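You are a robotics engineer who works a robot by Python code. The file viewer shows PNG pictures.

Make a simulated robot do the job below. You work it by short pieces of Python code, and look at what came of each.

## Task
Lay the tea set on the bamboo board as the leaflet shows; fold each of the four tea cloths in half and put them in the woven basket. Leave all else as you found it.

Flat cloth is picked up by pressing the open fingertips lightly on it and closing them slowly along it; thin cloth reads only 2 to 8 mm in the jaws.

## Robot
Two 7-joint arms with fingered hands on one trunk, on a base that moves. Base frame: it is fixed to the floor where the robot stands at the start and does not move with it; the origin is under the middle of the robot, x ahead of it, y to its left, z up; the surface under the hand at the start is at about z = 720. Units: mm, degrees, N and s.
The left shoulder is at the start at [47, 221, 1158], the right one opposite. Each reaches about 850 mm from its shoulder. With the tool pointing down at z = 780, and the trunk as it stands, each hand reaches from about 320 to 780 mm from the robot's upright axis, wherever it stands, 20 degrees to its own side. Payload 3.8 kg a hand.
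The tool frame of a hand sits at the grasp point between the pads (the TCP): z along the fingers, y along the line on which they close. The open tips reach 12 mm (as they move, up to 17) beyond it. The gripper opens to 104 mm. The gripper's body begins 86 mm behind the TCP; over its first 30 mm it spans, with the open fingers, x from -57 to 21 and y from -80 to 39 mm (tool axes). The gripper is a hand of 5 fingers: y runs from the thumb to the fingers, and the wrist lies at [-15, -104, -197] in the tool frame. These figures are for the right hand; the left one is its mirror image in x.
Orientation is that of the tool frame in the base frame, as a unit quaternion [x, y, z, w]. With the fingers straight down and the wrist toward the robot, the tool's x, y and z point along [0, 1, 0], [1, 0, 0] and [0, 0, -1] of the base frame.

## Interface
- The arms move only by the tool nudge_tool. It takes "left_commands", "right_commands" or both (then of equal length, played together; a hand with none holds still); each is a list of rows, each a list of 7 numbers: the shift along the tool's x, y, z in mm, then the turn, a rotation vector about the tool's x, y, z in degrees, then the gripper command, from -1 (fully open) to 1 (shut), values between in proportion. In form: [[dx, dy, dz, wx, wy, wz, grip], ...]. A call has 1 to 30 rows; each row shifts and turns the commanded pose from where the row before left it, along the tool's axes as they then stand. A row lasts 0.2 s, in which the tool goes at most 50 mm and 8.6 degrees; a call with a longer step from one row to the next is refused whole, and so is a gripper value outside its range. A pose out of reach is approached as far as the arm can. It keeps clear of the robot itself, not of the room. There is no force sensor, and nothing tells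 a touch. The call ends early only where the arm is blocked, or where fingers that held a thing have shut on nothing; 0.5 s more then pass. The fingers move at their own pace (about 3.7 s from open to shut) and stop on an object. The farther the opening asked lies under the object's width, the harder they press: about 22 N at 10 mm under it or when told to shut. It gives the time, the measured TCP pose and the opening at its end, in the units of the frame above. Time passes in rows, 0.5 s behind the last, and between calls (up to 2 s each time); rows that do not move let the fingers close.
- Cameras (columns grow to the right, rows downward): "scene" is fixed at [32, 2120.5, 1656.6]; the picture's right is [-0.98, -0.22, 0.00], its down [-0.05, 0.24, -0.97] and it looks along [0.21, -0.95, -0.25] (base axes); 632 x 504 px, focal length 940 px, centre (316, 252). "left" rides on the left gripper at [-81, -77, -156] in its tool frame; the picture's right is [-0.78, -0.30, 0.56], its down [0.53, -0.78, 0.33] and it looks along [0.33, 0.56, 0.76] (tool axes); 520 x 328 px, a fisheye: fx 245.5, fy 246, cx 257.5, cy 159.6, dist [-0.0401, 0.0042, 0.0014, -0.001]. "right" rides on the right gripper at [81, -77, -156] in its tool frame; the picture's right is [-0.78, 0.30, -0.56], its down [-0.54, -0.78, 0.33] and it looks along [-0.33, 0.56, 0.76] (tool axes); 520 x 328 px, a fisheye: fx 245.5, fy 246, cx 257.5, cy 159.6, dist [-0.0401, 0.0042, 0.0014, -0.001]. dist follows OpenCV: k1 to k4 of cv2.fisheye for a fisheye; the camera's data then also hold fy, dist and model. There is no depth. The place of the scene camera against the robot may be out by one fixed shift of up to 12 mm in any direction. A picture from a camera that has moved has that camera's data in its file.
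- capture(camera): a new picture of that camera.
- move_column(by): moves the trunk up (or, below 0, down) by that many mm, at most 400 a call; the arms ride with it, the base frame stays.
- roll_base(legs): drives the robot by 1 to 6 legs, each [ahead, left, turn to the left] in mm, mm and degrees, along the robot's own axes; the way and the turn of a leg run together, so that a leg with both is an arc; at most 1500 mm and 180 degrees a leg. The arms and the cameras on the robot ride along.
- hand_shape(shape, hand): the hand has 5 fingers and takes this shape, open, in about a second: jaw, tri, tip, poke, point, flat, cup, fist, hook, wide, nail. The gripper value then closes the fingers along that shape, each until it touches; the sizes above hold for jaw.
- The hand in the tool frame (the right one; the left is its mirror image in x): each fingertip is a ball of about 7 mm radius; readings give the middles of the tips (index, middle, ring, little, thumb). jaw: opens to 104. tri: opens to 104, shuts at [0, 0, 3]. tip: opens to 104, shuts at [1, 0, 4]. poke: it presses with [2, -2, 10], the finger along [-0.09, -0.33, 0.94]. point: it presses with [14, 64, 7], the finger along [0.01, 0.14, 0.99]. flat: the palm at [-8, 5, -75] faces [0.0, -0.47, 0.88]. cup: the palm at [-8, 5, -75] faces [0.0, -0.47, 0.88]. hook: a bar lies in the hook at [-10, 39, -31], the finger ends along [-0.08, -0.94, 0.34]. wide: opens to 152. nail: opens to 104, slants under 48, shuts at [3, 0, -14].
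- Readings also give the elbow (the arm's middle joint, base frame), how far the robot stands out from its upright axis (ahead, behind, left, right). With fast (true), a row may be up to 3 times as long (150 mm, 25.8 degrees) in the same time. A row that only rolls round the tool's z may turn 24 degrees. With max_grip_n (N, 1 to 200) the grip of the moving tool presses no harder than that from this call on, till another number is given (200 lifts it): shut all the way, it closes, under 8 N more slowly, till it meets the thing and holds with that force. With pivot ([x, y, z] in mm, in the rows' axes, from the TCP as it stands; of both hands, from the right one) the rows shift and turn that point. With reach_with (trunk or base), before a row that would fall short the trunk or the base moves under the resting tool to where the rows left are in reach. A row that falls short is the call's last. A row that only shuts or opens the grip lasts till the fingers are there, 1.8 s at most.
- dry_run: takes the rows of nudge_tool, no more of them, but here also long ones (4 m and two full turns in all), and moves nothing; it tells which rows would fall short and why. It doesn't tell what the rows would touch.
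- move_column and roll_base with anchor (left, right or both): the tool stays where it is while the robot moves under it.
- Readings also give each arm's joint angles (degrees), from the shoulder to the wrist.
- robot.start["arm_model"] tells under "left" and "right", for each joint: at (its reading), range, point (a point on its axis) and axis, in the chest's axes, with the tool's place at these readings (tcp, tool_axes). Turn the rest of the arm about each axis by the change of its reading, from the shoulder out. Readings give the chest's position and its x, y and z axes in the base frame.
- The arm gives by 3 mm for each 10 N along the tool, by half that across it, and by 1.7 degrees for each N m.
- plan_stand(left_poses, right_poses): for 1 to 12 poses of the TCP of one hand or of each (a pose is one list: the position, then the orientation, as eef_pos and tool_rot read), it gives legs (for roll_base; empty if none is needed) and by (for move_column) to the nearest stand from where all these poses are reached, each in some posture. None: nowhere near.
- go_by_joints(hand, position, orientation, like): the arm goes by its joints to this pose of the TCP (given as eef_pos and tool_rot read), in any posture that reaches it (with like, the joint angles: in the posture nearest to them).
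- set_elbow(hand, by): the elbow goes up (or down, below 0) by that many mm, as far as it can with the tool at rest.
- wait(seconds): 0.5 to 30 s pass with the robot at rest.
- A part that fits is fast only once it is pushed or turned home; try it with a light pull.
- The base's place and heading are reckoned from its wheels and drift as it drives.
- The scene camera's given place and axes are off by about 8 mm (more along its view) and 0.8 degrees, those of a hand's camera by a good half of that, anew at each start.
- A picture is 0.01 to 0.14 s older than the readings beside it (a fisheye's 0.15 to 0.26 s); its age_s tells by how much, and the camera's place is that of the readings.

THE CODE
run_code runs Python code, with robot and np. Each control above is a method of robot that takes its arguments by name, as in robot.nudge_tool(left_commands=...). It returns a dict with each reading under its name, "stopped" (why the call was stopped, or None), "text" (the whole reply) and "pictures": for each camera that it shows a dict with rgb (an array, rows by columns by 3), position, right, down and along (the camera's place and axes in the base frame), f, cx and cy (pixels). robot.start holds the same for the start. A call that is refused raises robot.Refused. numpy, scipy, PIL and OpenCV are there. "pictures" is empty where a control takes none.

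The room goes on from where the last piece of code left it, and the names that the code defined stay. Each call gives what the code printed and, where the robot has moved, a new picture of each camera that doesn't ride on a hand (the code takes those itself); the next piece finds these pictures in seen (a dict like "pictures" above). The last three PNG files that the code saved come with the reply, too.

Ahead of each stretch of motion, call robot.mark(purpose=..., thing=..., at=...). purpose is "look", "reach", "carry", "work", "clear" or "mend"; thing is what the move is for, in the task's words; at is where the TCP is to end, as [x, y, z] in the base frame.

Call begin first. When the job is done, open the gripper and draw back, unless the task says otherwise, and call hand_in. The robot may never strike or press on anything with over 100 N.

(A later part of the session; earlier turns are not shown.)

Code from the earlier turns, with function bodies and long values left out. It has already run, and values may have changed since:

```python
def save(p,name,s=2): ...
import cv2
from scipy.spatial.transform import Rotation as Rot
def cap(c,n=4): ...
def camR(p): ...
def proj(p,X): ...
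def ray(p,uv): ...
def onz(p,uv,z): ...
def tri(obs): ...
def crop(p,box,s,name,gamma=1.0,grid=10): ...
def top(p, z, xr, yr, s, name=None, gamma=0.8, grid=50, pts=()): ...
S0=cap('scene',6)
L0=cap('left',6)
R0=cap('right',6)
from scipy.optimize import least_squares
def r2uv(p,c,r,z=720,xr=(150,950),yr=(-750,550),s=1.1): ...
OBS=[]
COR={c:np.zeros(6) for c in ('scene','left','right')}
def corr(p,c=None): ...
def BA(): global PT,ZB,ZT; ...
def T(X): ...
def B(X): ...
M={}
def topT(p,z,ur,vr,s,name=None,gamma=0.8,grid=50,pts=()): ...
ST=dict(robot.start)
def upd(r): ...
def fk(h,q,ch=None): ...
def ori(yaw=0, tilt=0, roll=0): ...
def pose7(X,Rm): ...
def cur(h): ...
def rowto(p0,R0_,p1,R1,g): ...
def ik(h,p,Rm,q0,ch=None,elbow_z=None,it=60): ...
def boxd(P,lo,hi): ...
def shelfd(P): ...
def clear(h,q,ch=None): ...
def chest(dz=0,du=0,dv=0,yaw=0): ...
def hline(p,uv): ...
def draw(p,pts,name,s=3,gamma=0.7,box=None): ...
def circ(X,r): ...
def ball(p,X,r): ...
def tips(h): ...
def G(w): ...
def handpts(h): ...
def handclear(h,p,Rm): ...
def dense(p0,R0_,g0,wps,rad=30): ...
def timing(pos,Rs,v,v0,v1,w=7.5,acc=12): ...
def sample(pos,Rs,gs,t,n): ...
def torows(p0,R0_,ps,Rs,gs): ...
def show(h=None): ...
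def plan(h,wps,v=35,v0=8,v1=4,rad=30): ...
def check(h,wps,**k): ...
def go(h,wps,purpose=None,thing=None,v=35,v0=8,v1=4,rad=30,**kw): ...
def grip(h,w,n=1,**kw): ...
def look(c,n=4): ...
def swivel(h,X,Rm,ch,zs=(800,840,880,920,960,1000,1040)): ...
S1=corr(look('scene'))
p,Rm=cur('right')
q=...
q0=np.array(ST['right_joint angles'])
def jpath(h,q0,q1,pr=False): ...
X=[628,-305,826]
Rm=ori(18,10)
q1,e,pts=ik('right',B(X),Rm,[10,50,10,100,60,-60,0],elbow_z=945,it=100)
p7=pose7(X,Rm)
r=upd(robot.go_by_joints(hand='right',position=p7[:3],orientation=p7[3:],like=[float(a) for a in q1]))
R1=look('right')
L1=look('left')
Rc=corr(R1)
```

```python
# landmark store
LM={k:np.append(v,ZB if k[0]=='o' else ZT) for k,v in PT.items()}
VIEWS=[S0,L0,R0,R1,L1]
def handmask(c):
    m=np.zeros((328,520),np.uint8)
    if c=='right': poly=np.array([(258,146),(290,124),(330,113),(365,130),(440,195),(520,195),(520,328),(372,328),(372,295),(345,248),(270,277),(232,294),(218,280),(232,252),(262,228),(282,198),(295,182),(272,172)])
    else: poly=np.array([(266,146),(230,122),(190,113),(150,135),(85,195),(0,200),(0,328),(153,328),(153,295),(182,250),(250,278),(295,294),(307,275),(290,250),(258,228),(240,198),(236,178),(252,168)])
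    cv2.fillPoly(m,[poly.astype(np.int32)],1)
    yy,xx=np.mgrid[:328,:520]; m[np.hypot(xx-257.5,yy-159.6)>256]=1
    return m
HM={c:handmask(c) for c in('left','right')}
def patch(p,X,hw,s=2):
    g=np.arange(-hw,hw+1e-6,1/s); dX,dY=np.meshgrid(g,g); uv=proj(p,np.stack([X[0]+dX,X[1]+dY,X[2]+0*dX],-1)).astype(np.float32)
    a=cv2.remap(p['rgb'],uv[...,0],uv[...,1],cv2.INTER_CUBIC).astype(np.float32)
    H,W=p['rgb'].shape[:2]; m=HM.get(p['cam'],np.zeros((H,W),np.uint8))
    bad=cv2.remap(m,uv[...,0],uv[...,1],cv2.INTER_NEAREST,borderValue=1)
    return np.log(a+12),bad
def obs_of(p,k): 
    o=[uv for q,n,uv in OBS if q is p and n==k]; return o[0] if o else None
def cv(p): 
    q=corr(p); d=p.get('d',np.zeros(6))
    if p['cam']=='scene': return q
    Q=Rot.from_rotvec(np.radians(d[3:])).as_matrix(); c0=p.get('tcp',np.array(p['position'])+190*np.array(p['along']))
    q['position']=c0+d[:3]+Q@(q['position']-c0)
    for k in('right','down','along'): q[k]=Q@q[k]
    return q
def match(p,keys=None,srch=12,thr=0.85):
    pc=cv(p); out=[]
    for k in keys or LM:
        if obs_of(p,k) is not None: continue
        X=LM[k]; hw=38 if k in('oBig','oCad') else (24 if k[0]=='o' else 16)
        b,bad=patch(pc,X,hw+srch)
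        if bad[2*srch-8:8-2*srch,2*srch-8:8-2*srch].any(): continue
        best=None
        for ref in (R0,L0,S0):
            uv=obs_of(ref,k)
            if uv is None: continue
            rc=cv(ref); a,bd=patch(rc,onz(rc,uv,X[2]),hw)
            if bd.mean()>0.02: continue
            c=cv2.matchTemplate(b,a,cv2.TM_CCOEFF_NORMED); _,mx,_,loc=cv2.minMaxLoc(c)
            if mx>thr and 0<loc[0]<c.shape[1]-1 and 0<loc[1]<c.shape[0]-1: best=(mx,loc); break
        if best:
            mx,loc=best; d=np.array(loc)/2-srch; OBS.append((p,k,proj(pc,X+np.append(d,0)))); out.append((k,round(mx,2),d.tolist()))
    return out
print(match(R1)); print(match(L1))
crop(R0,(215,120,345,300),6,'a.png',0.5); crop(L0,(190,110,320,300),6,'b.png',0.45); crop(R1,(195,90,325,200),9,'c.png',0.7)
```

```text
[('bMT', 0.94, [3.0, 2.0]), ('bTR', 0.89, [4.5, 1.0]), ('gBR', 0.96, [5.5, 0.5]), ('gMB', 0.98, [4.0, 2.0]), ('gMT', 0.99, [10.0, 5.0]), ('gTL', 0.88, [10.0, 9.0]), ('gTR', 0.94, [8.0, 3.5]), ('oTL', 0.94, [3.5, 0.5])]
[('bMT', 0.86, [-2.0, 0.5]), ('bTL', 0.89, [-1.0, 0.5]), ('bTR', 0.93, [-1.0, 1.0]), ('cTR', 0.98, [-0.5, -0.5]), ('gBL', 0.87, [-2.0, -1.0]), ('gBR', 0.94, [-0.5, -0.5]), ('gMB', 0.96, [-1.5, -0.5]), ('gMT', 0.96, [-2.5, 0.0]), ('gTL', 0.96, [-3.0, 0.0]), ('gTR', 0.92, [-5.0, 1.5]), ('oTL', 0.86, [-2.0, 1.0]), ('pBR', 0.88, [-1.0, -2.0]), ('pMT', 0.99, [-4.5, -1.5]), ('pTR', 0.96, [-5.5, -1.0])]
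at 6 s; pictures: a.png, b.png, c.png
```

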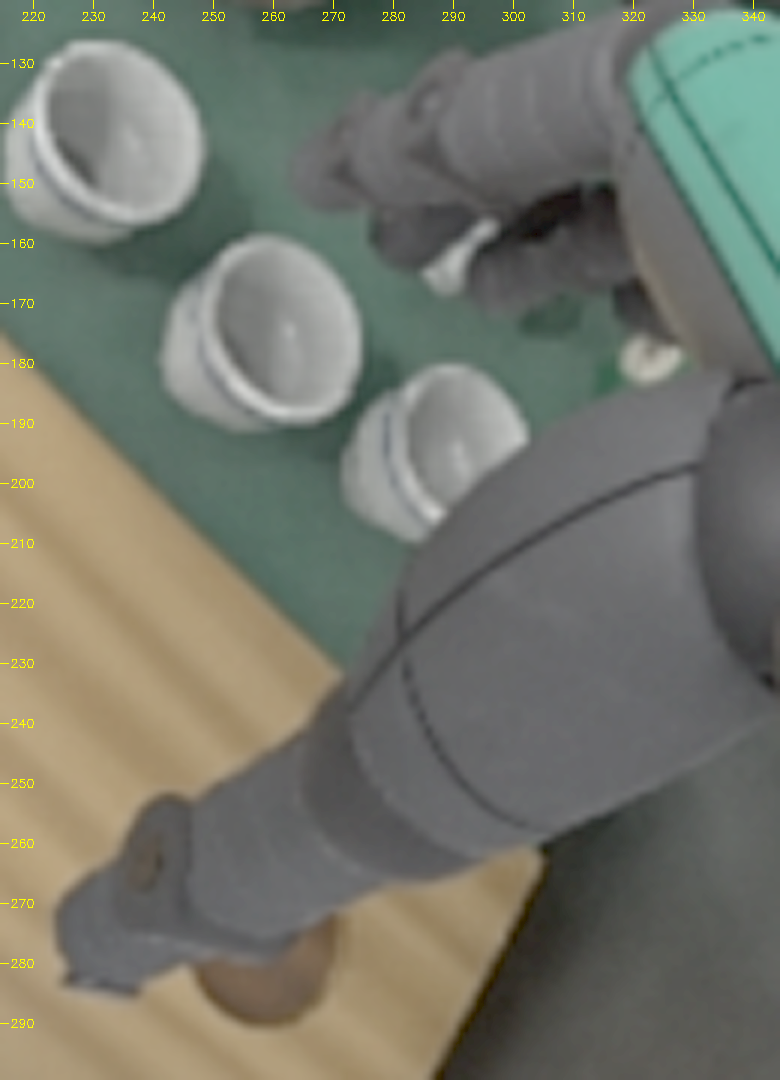

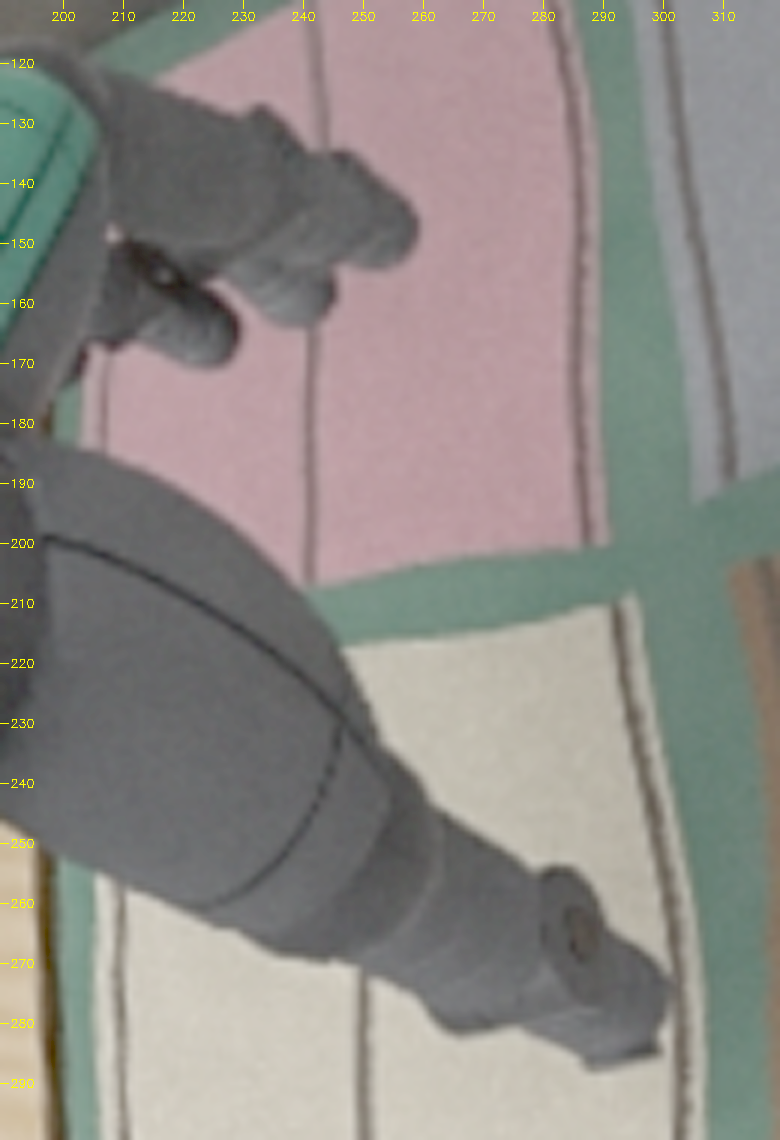

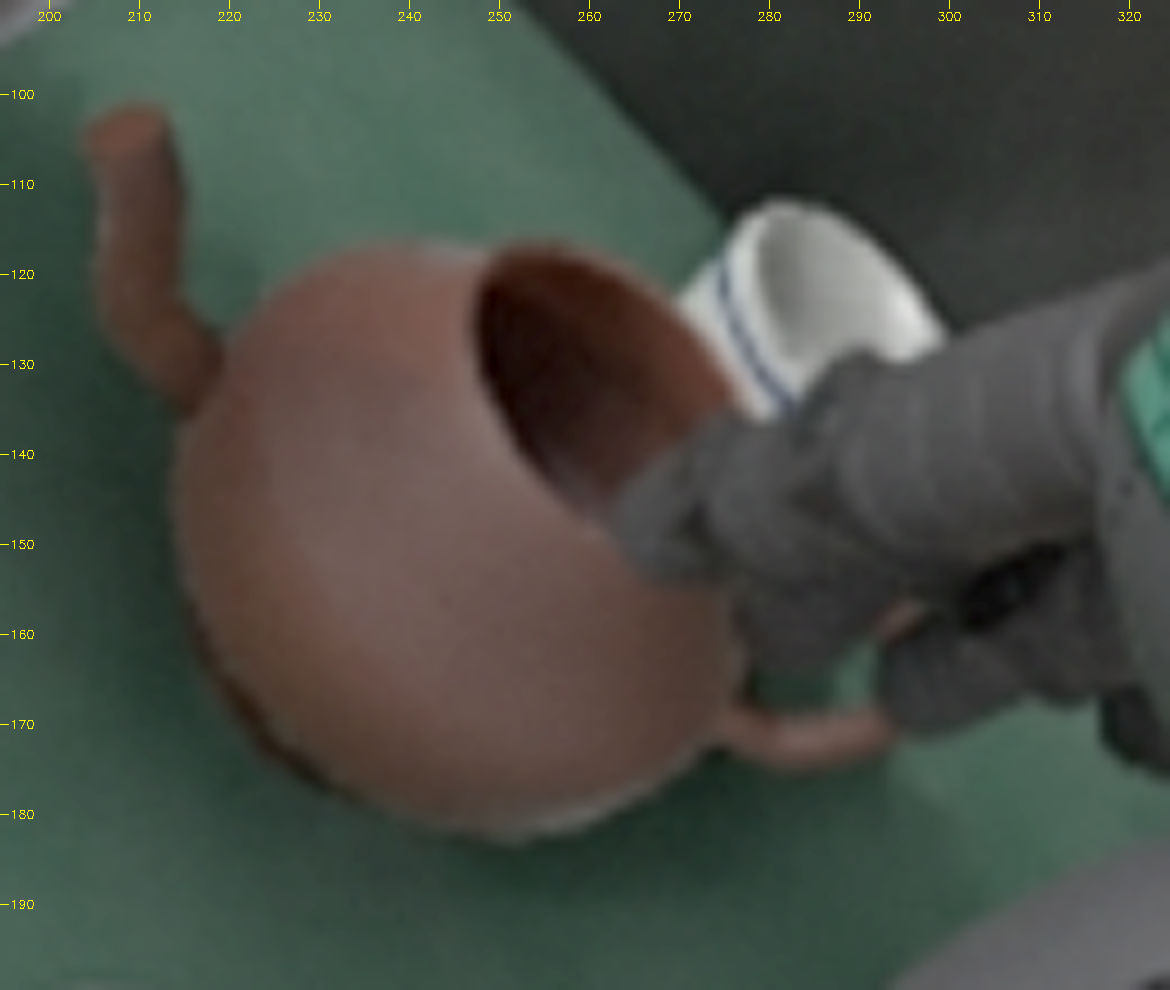

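```python
OBJ=dict(pot=[(S0,(306,327)),(L0,(455,50.5)),(R0,(268.5,90)),(R1,(263,133.8))],spout=[(L0,(433.5,75)),(R0,(234.3,71)),(R1,(208.7,104))],knob=[(S0,(336.3,351.5)),(L0,(462,129)),(R0,(198.2,108.7)),(R1,(448/3-.33,510/3-.33))],
  lid=[(S0,(336,359)),(L0,(460.4,135)),(R0,(193.7,115.7)),(R1,(432/3-.33,540/3-.33))],A=[(S0,(348.3,339.7)),(L0,(497,112)),(R0,(234,141.7)),(R1,(631/3-.33,681/3-.33))],B=[(S0,(361,332.7)),(R0,(261.3,174.5))],C=[(S0,(365,326)),(R0,(291,194)),(R1,(914/3-.33,888/3-.33))],E=[(S0,(277.3,329)),(L0,(435,23.3)),(R0,(289.3,85.7))])
for k,o in OBJ.items():
    LM['#'+k]=M[k].copy()
    for p,uv in o: OBS.append((p,'#'+k,np.array(uv)))
s0=robot.start
TIP={'right':(R0,[(270,148),(283,157.5),(299,165),None,(232,276.5)]),'left':(L0,[(252.5,147.3),(238.5,157),(222.5,164),None,(292,278)])}
TIPX={h:np.array(s0[h+'_eef_pos'])+np.array(s0[h+'_fingertips'])@Rot.from_quat(s0[h+'_tool_rot']).as_matrix().T for h in TIP}
def BA2(verbose=True):
    global ZT,ZB
    ks=sorted(LM); hv=[p for p in VIEWS if p['cam']!='scene']
    x0=np.concatenate([COR['scene'],COR['left'],COR['right'],[ZT,ZB]]+[p.get('d',np.zeros(6)) for p in hv]+[LM[k] for k in ks])
    o0=20+6*len(hv); grp=[]
    for p in VIEWS:
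        oo=[(ks.index(k),uv,1.0 if k[0]=='#' else 0.7) for q,k,uv in OBS if q is p and k in LM]
        grp.append((p,np.array([o[0] for o in oo],int),np.array([o[1] for o in oo]).reshape(-1,2),np.array([o[2] for o in oo])))
    iT=[i for i,k in enumerate(ks) if k[0] not in '#o']; iB=[i for i,k in enumerate(ks) if k[0]=='o']
    def setx(x):
        COR.update(scene=x[:6],left=x[6:12],right=x[12:18])
        for i,p in enumerate(hv): p['d']=x[20+6*i:26+6*i]
    def f(x):
        setx(x); X=x[o0:].reshape(-1,3)
        res=[x[:3]/10,x[3:6]/0.7,x[6:9]/3,x[9:12]/0.35,x[12:15]/3,x[15:18]/0.35,[(x[18]-720)/8],(X[iT,2]-x[18])/0.7,(X[iB,2]-x[19])/0.3]
        for p in hv: res+= [p['d'][:3]/p.get('sd',(2.2,0.35))[0],p['d'][3:]/p.get('sd',(2.2,0.35))[1]]
        for h,(p,uvs) in TIP.items():
            pc=corr(p)
            for i,uv in enumerate(uvs):
                if uv: res.append((proj(pc,TIPX[h][i])-uv)/2.0)
        for p,ii,uv,sg in grp:
            if len(ii): res.append(((proj(cv(p),X[ii])-uv)/sg[:,None]).ravel())
        return np.concatenate(res)
    s=least_squares(f,x0,loss='soft_l1',f_scale=2,max_nfev=25); x=s.x; setx(x); ZT,ZB=x[18:20]
    for k,X in zip(ks,x[o0:].reshape(-1,3)): LM[k]=X
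    if verbose:
        print({k:v.round(2).tolist() for k,v in COR.items()},'ZT',round(ZT,1),'ZB',round(ZB,1),'cost',round(s.cost))
        for p in hv[-5:]: print(p['cam'],T(p['d'][:3]),T(p['d'][3:]).round(2).tolist())
BA2()
for k in LM:
    if k[0] in '#o': print(k,T(LM[k]))
for h,(p,uvs) in TIP.items(): print(proj(corr(p),TIPX[h]))
```

```text
{'scene': [-3.69, 0.89, -5.91, 0.77, -0.07, 0.74], 'left': [-3.27, -0.6, 0.33, 0.07, -0.04, -0.13], 'right': [-0.12, -0.38, -2.45, 0.33, -0.07, 0.1]} ZT 718.6 ZB 732.7 cost 16
left [-0.  -1.4 -1.1] [-0.09, 0.02, 0.0]
right [1.7 1.8 1.4] [0.19, -0.29, 0.34]
right [-1.6  0.7 -0.5] [0.1, 0.1, -0.16]
left [ 0.  -1.4  0.3] [-0.09, -0.11, 0.06]
o1 [ 371.2 -222.8  732.7]
o2 [ 371.4 -295.3  732.7]
o3 [ 371.4 -367.6  732.7]
o4 [ 371.8 -440.6  732.7]
o5 [ 370.7 -509.6  732.7]
oBL [ 321.5 -176.9  732.7]
oBig [ 485.4 -304.8  732.7]
oCad [ 483.3 -479.7  732.7]
oTL [ 561.5 -175.4  732.7]
oTR [ 562.8 -559.9  732.7]
#pot [ 748.3 -271.2  787.6]
#spout [ 717.5 -201.1  782.6]
#knob [ 621.4 -214.6  748. ]
#lid [ 621.  -215.1  724.7]
#A [ 622.3 -297.9  757. ]
#B [ 615.5 -370.9  758.2]
#C [ 635.  -439.6  757.5]
#E [ 861.2 -295.9  756.8]
[[269.5 148.4]
 [283.1 157.7]
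 [299.7 166.2]
 [323.7 169.6]
 [232.4 276.3]]
[[251.7 147.9]
 [238.1 157.2]
 [221.9 164.5]
 [196.8 168.2]
 [290.7 276.9]]
at 6 s; pictures: none, as the robot has not moved
```

```python
def look(c,n=4):
    p=cap(c,n); p['cam']=c
    if c!='scene': p['tcp']=np.array(ST[c+'_eef_pos']); p['R']=cur(c)[1]
    return p
def locate(p,pr=True,add=False):
    # arm error of one new view, from the landmarks
    for it in range(2):
        for i in range(len(OBS)-1,-1,-1):
            if OBS[i][0] is p and OBS[i][1][0]!='#': del OBS[i]
        match(p,[k for k in LM if k[0]!='#' and k not in GONE],thr=0.83)
        oo=[(LM[k],uv) for q,k,uv in OBS if q is p]
        if not oo: print('no landmarks'); return cv(p)
        X=np.array([o[0] for o in oo]); uv=np.array([o[1] for o in oo]); sd=p.get('sd',(2.2,0.35))
        def f(d): p['d']=d; return np.concatenate([d[:3]/sd[0],d[3:]/sd[1],(proj(cv(p),X)-uv).ravel()/0.8])
        s=least_squares(f,np.zeros(6),loss='soft_l1',f_scale=2); p['d']=s.x
    if add: VIEWS.append(p)
    if pr: print(p['cam'],len(oo),'marks; d',T(p['d'][:3]),T(p['d'][3:]).round(2).tolist(),'rms',np.sqrt(np.mean(s.fun[6:]**2)).round(2))
    return cv(p)
GONE=set()
Rp=ori(23.7,7)
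w=[([700,-285,815],ori(22,9)),([747,-270.5,803],Rp)]
check('right',w)
go('right',w,'reach','teapot',v=30)
R2=look('right'); Rc=locate(R2,add=True)
P0=LM['#pot']
draw(Rc,[circ(P0,24),circ(P0-[0,0,31],45.5),circ(P0-[0,0,49],45.5),LM['#spout'],LM['#knob']]+[circ(LM['#'+k],27) for k in 'ABCE']+[circ(B([726,-418,757]),27),circ(B([742,-509,719]),27)],'a.png',3)
```

```text
7 rows; shelf/wall clear [ 19. 159.]
every row is in reach
right T [ 747.  -270.2  802.4] w 103.7 elb [ 313. -382.  937.] q [ 48.  54. -18.  74.  64. -58. -12.] chestz 1078.1
right 3 marks; d [-2.7  2.9  0. ] [0.04, 0.19, 0.03] rms 0.24
at 8 s; pictures: scene, a.png
```

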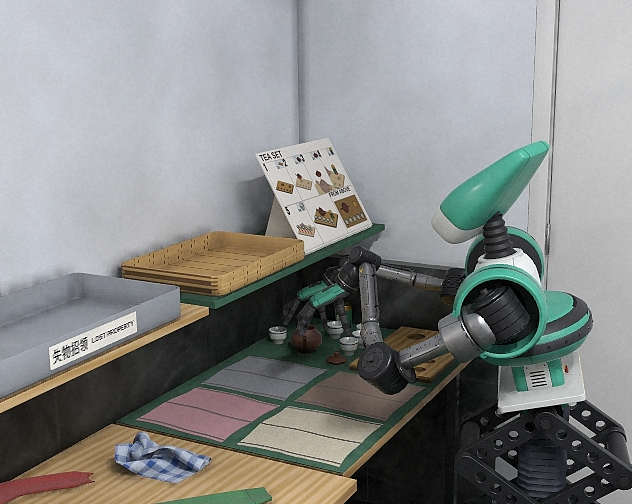

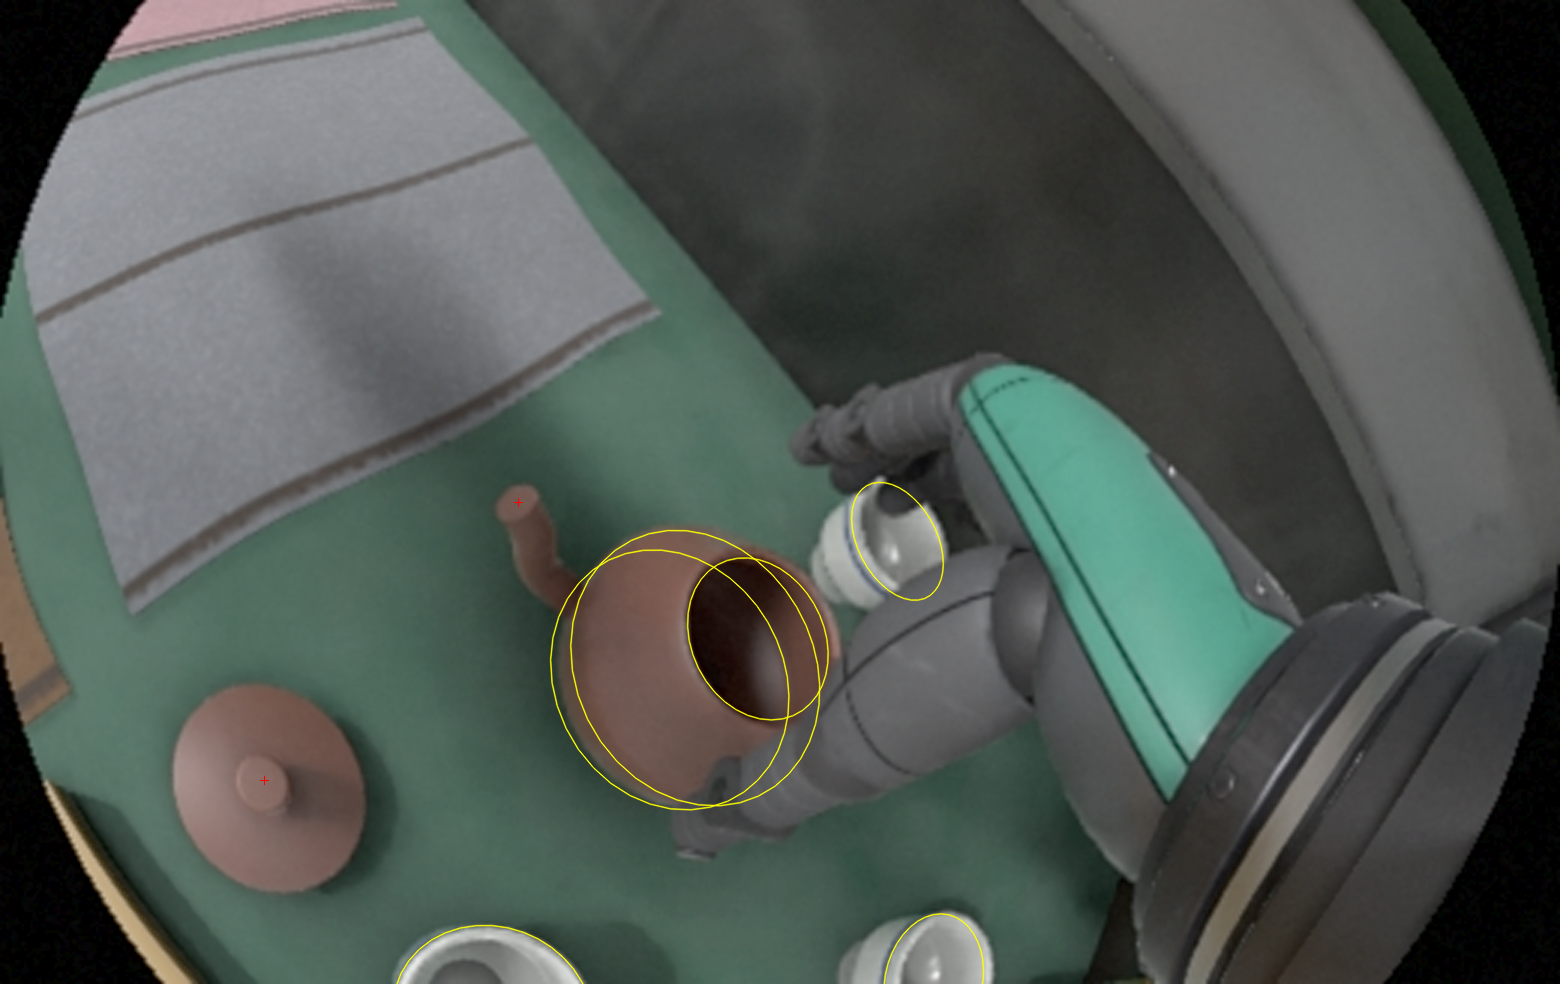

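```python
go('right',[([750,-272,785],Rp),([750,-272,751],Rp)],'reach','teapot',v=15,v1=3,rad=10)
grip('right',78,2,max_grip_n=15)
R3=look('right'); Rc=locate(R3)
draw(Rc,[circ(P0,24),circ(P0-[0,0,31],45.5),LM['#spout']]+[ball(Rc,x+R3['d'][:3],7) for x in tips('right')],'a.png',3)
```

```text
right T [ 750.  -272.2  750.9] w 104.0 elb [ 312. -372.  921.] q [ 46.  51. -18.  70.  64. -53. -17.] chestz 1078.0
right width 91.8 None [[6.2, 51.8, 4.3], [-11.2, 50.5, 3.2], [-26.6, 48.6, 0.0], [-41.8, 45.0, -12.9], [0.0, -49.7, 3.9]]
right 2 marks; d [-1.2  2.6  0. ] [0.04, 0.02, 0.23] rms 0.2
at 11 s; pictures: scene, a.png
```

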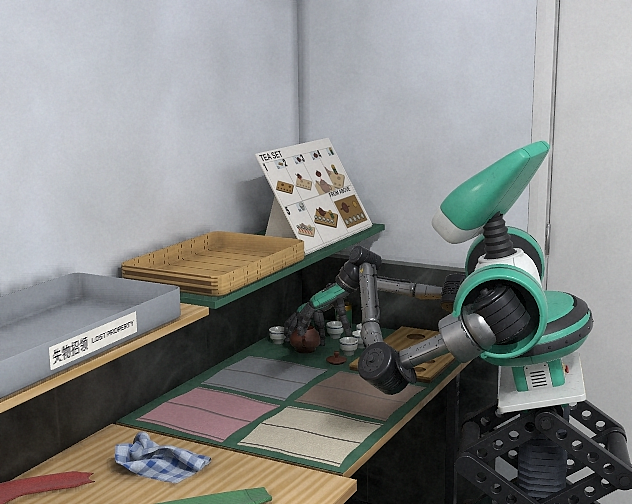

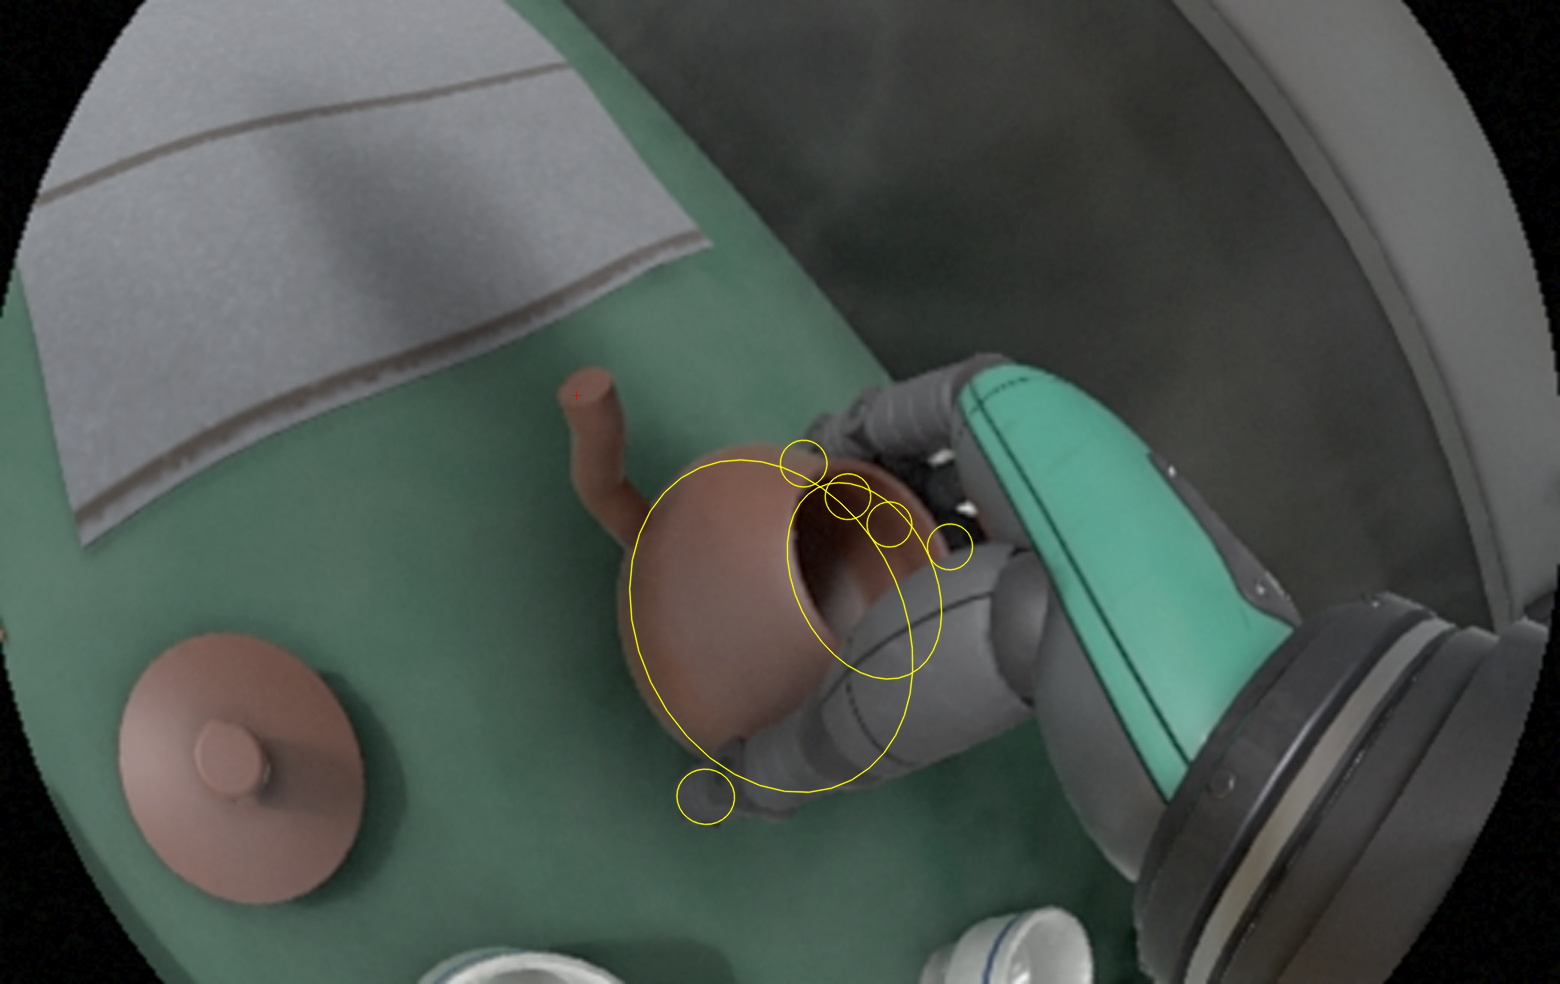

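```python
Rq=ori(0,7)
w=[([748,-272,803],Rp),([640,-285,815],ori(14,7)),([500,-302,812],ori(1,7)),([486,-303,785],Rq)]
check('right',w)
go('right',w,'carry','teapot',v=30,v0=4,rad=22)
R4=look('right'); Rc=locate(R4,add=True)
tp=cur('right')[0]+R4['d'][:3]
print(ST['right_fingertips'])
save(R4,'a.png',3)
S2=corr(look('scene')); crop(S2,(340,270,480,390),8,'b.png',0.7)
```

```text
12 rows; shelf/wall clear [ 21. 183.]
every row is in reach
right T [ 486.3 -302.4  784.7] w 92.2 elb [  53. -421.  901.] q [-31.  39.  41. 138.  38. -64.  25.] chestz 1078.8
right 6 marks; d [ 0.1 -0.3  0.7] [0.08, -0.07, -0.23] rms 0.26
[[6.2, 51.8, 4.3], [-11.0, 50.6, 4.8], [-26.6, 48.6, 0.0], [-43.1, 46.7, -14.4], [0.0, -49.7, 3.9]]
at 14 s; pictures: scene, a.png, b.png
```

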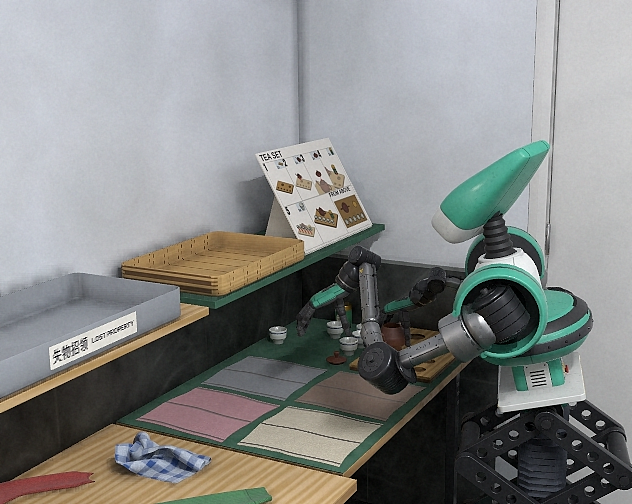

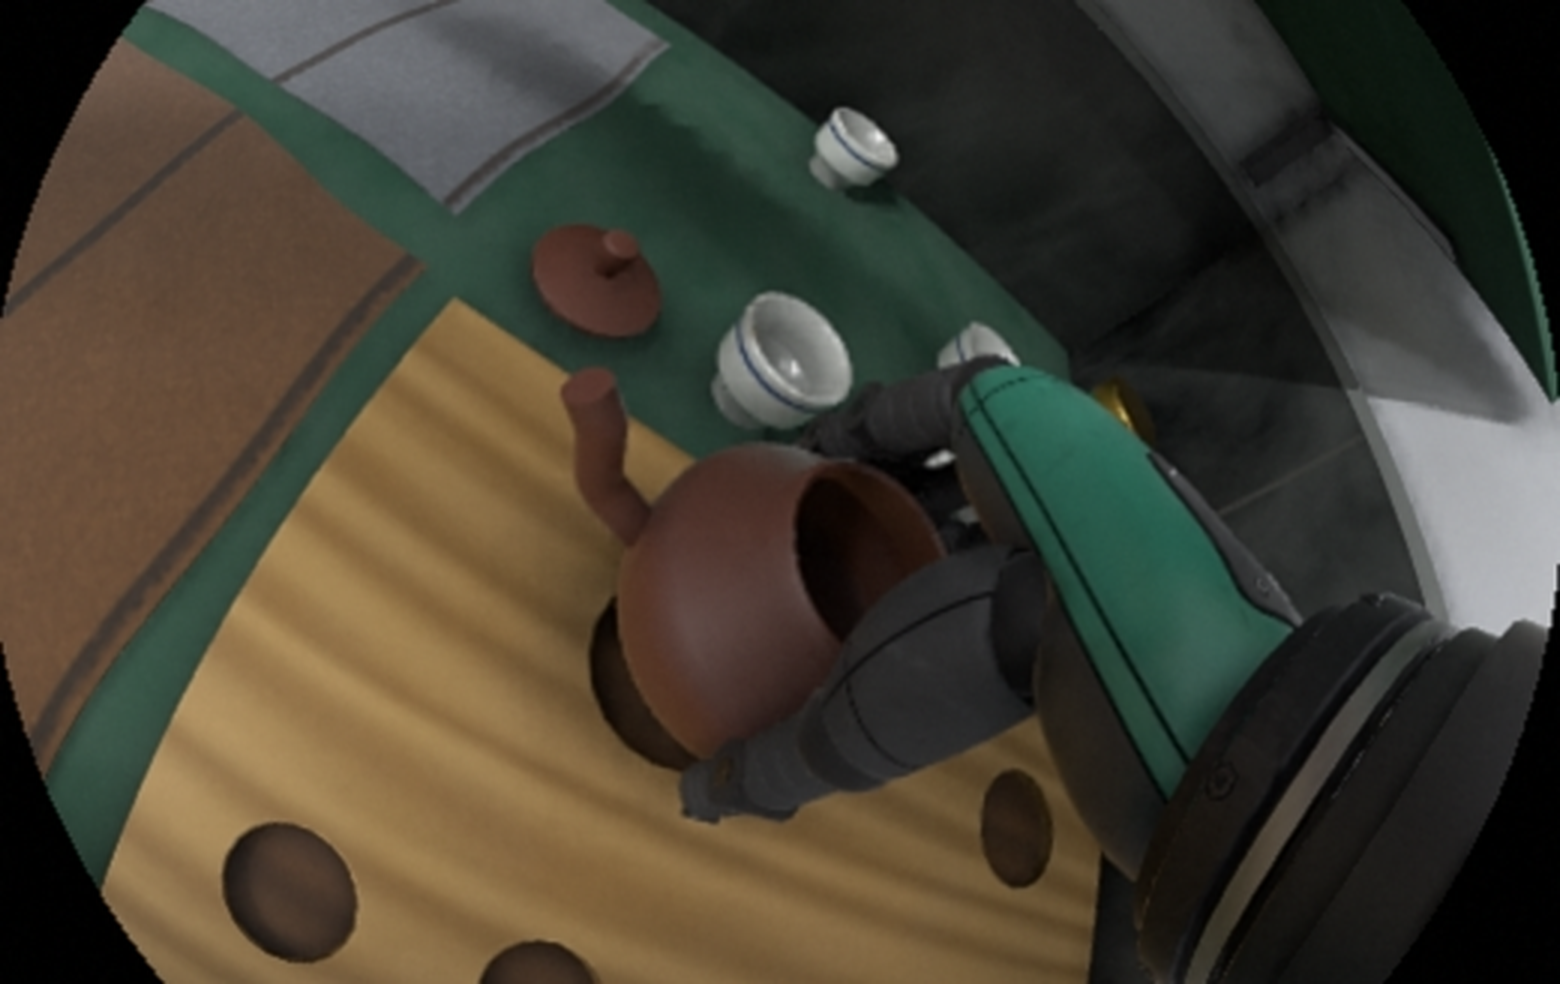

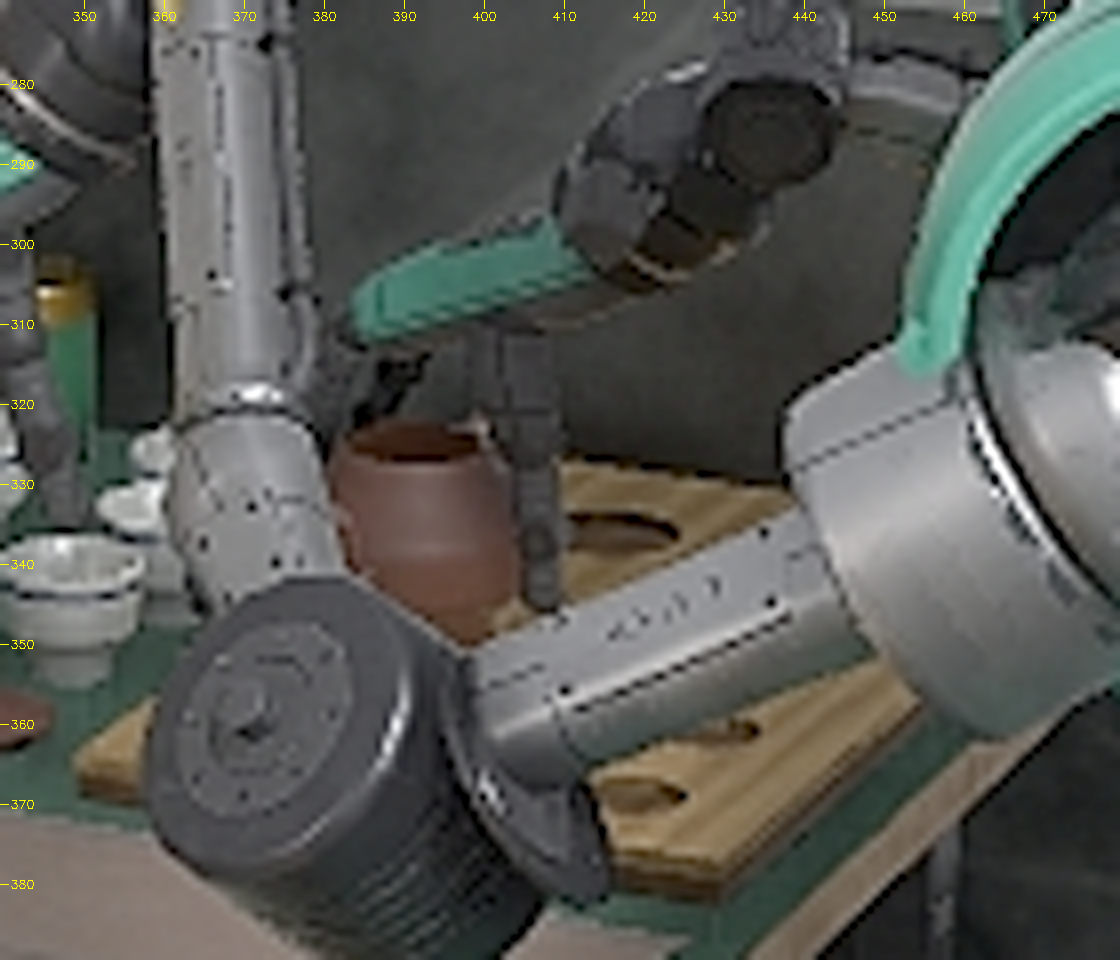

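```python
def fitcirc(pc,uvs,z,r=None,s=3):
    X=np.array([T(onz(pc,np.array(uv)/s-.5+.5/s,z))[:2] for uv in uvs])
    def f(x): return np.linalg.norm(X-x[:2],axis=1)-(x[2] if r is None else r)
    o=least_squares(f,list(X.mean(0))+[25]); return o.x, np.abs(o.fun).max().round(1)
rim=[(797,530),(803,488),(830,463),(870,468),(910,495),(940,540),(808,585),(838,635)]
for z in (818,822,826): print(z,fitcirc(Rc,rim,z), T(onz(Rc,(590/3-.33,388/3-.33),z-5)))
print(fitcirc(cv(R2),[(688,620),(700,572),(740,550),(790,568),(825,610),(835,650),(710,690),(750,722)],787.6))
print(T(onz(S2,(391.5,324.7),822)))
print(fitcirc(Rc,[(591,670),(597,625),(600,710),(630,748),(670,768)],732.7))
crop(R4,(60,190,250,328),7,'a.png',0.7)
```

```text
818 (array([ 494.9, -308.5,   26.2]), np.float64(0.6)) [ 493.4 -229.5  813. ]
822 (array([ 491.2, -305.4,   25.3]), np.float64(0.6)) [ 489.9 -229.2  817. ]
826 (array([ 487.5, -302.3,   24.4]), np.float64(0.6)) [ 486.4 -228.9  821. ]
(array([ 749.4, -272.1,   25.8]), np.float64(0.8))
[ 486.4 -300.4  822. ]
(array([ 484.7, -304.4,   31.3]), np.float64(0.3))
at 14 s; pictures: a.png
```

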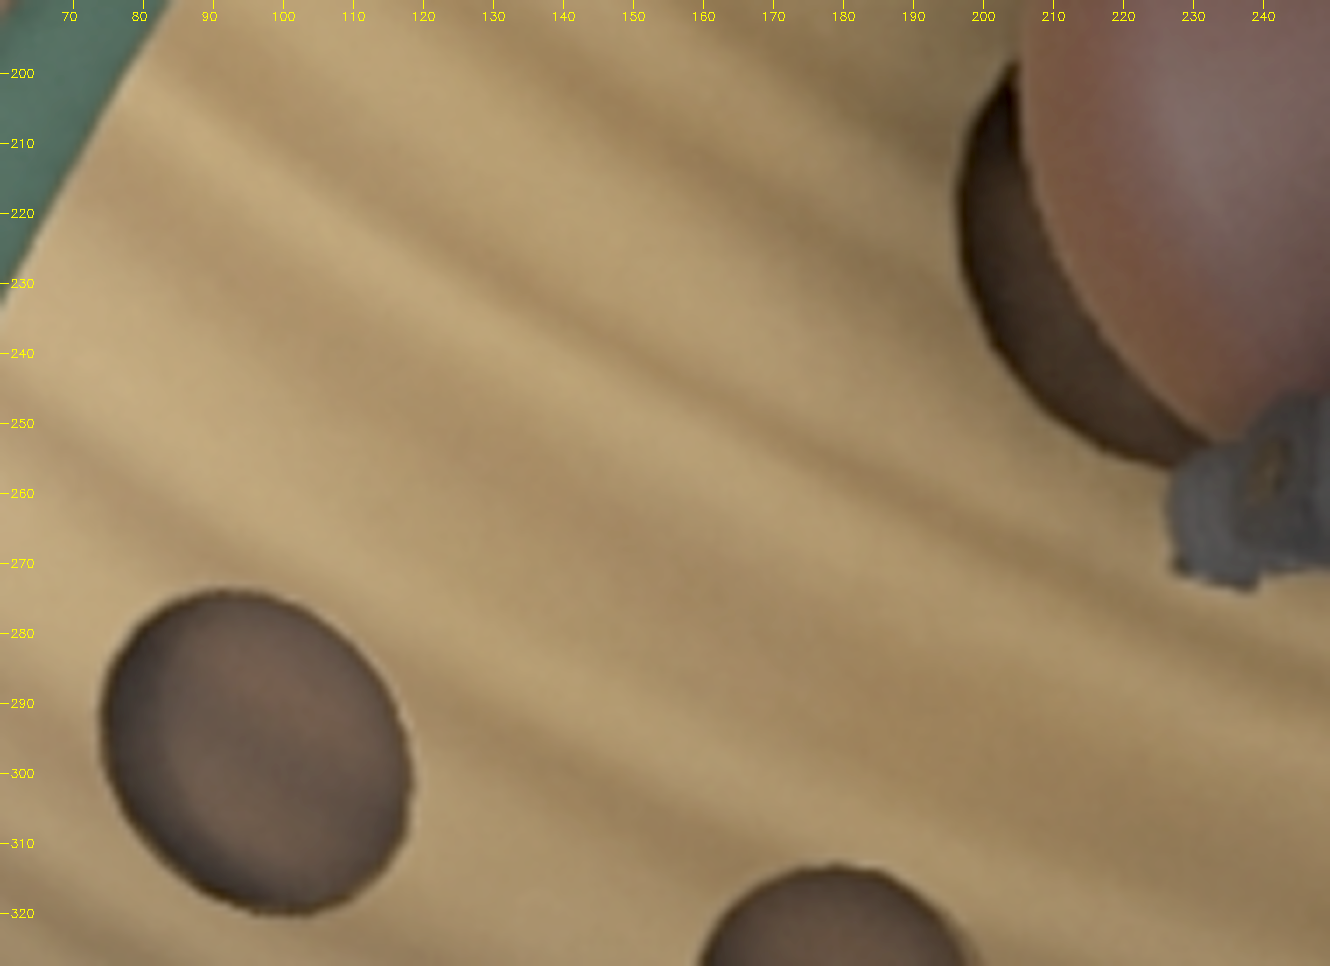

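```python
R4b=look('right',10)
crop(R4b,(315,245,365,305),14,'a.png',0.5)
crop(R0,(150,175,210,235),14,'b.png',0.5)
crop(S0,(375,325,470,380),12,'c.png',0.6)
```

```text
at 14 s; pictures: a.png, b.png, c.png
```

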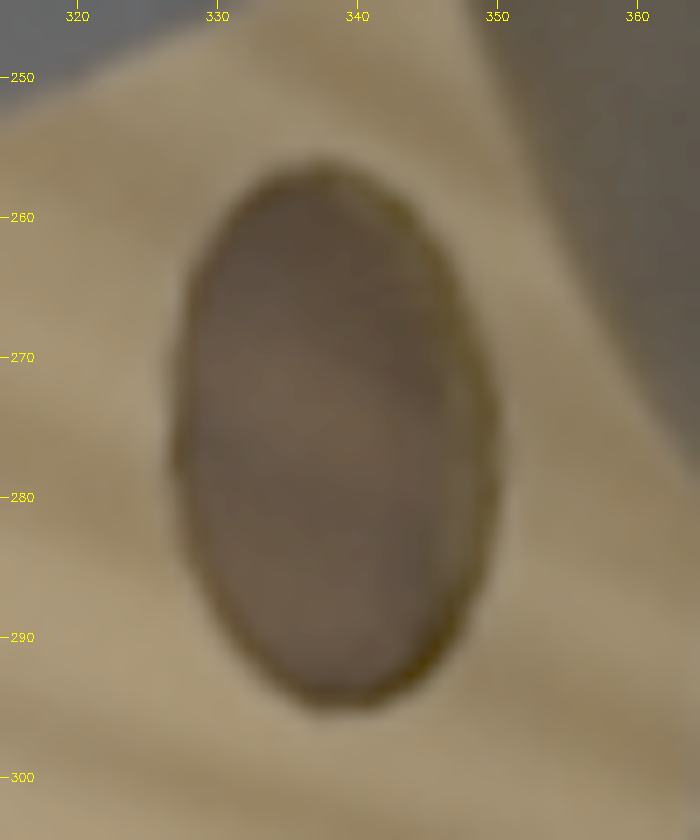

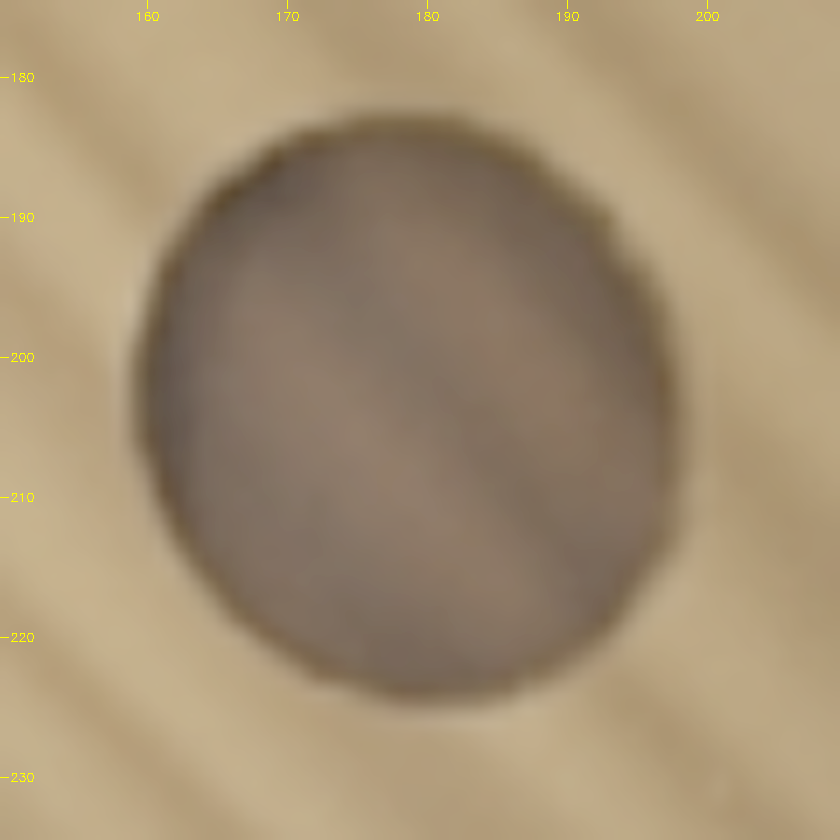

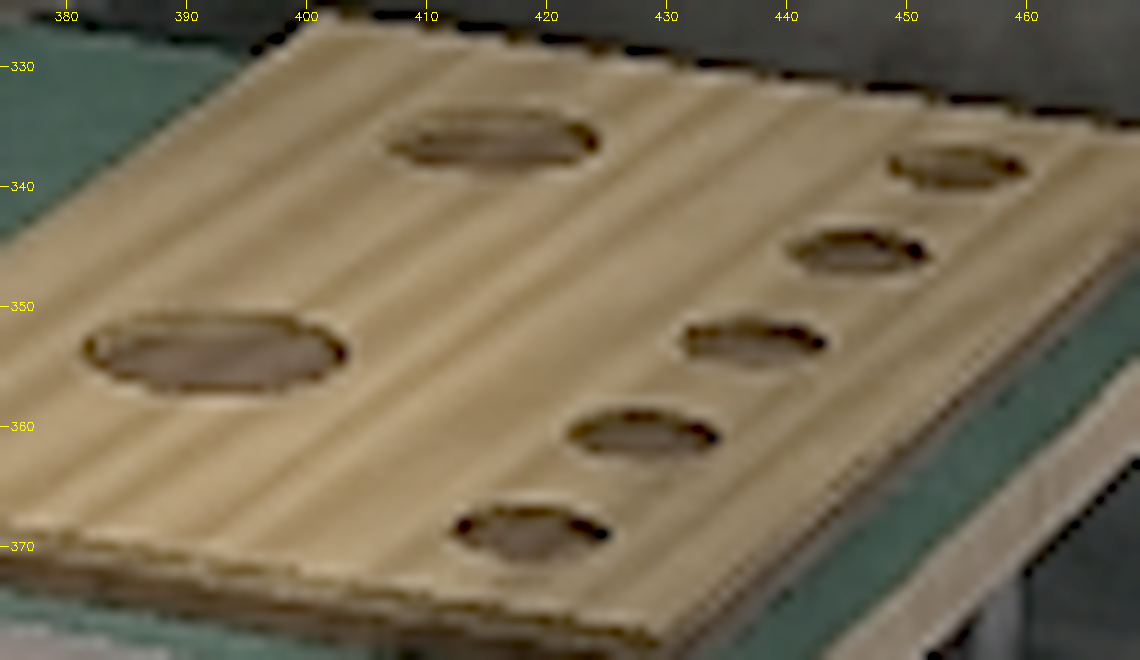

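```python
go('right',[([483.6,-304.3,773],Rq),([483.6,-304.3,760.2],Rq)],'carry','teapot',v=6,v0=4,v1=2,rad=4)
R5=look('right'); Rc=locate(R5); print(ST['right_fingertips'])
Xp=np.append(B([485,-304.6,0])[:2],799)
draw(Rc,[circ(Xp,25.3),circ(Xp-[0,0,32.4],45.5)],'a.png',3)
```

```text
right T [ 484.5 -302.6  765.2] w 91.8 elb [  47. -415.  898.] q [-32.  37.  38. 137.  35. -61.  24.] chestz 1079.1
right 6 marks; d [-0.8 -1.5  0. ] [0.07, -0.01, -0.2] rms 0.43
[[6.8, 52.3, 4.1], [-11.0, 50.6, 4.8], [-26.6, 48.6, 0.0], [-42.6, 46.8, -13.9], [-0.8, -49.7, 3.8]]
at 15 s; pictures: scene, a.png
```

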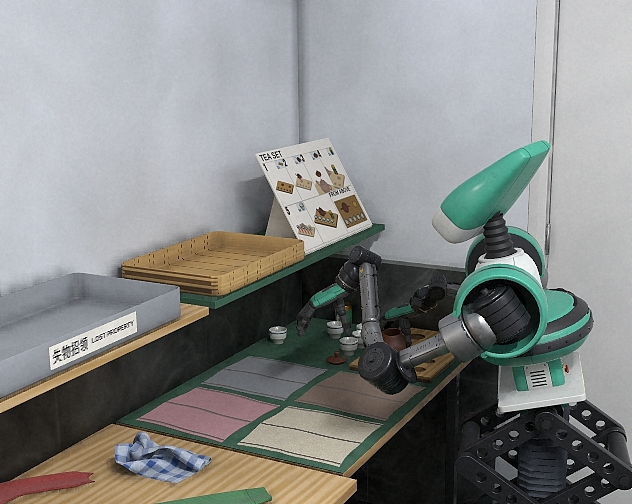

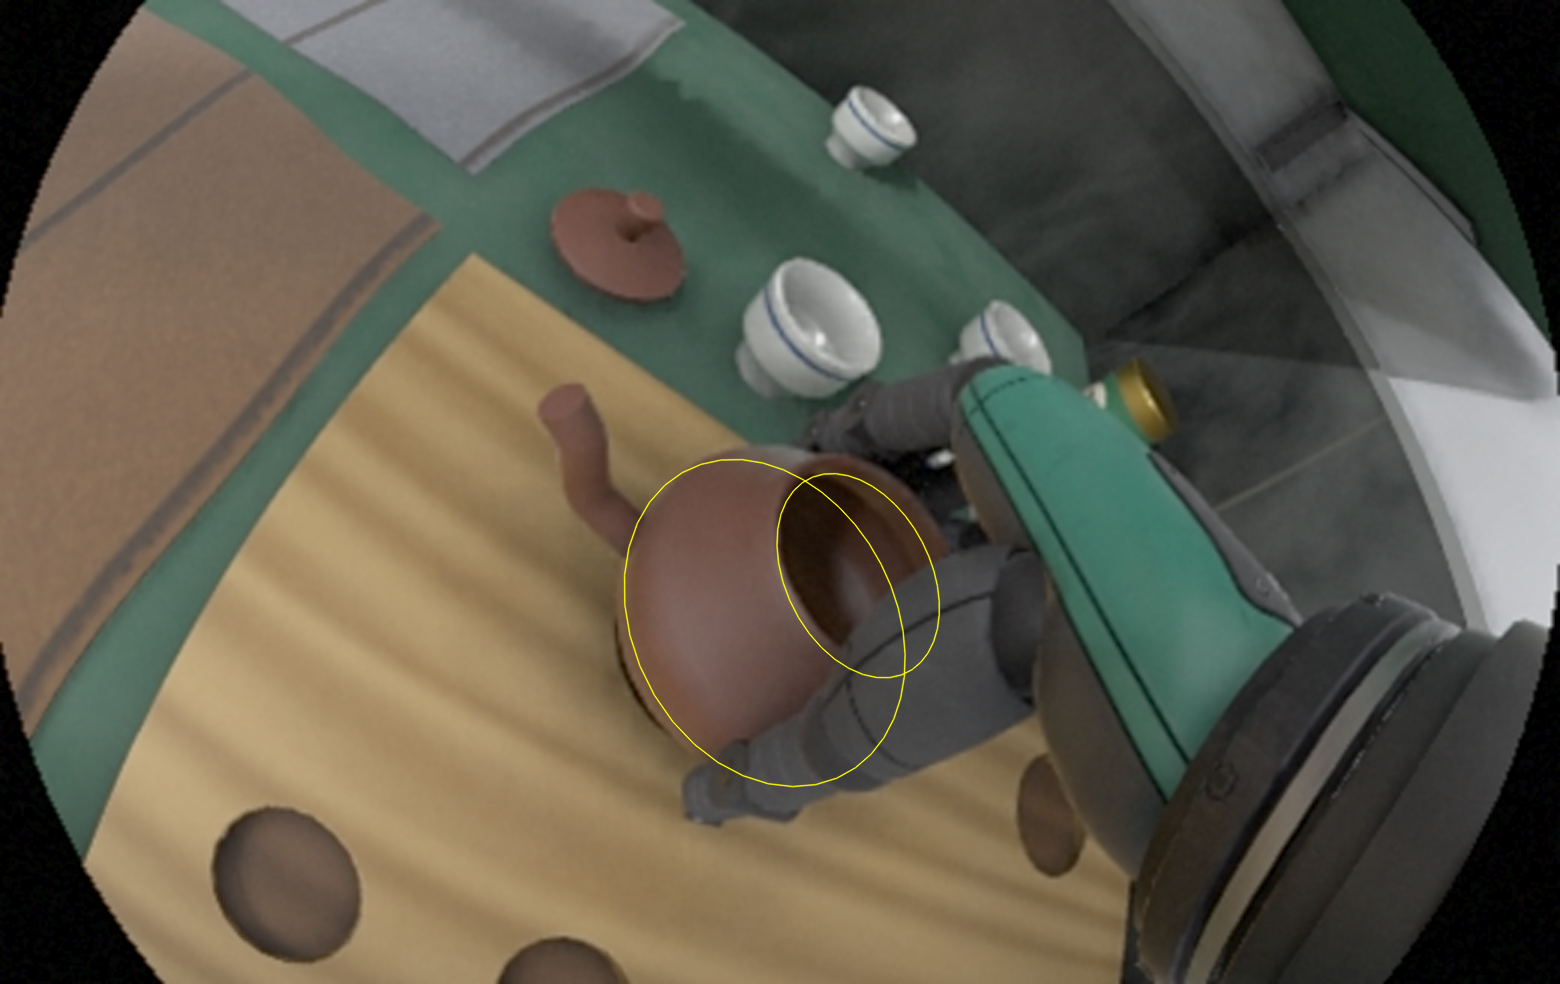

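```python
R5=look('right',10); Rc=locate(R5); L5=look('left',8); Lc=locate(L5)
crop(R5,(170,115,330,275),7,'a.png',0.55)
crop(R2,(155,150,315,290),7,'b.png',0.55)
crop(L5,(440,120,520,260),7,'c.png',0.55)
```

```text
right 6 marks; d [-0.6 -1.4 -0.1] [0.06, -0.02, -0.21] rms 0.43
left 14 marks; d [ 0.8 -1.3  0.1] [-0.11, -0.15, 0.06] rms 0.27
at 15 s; pictures: a.png, b.png, c.png
```

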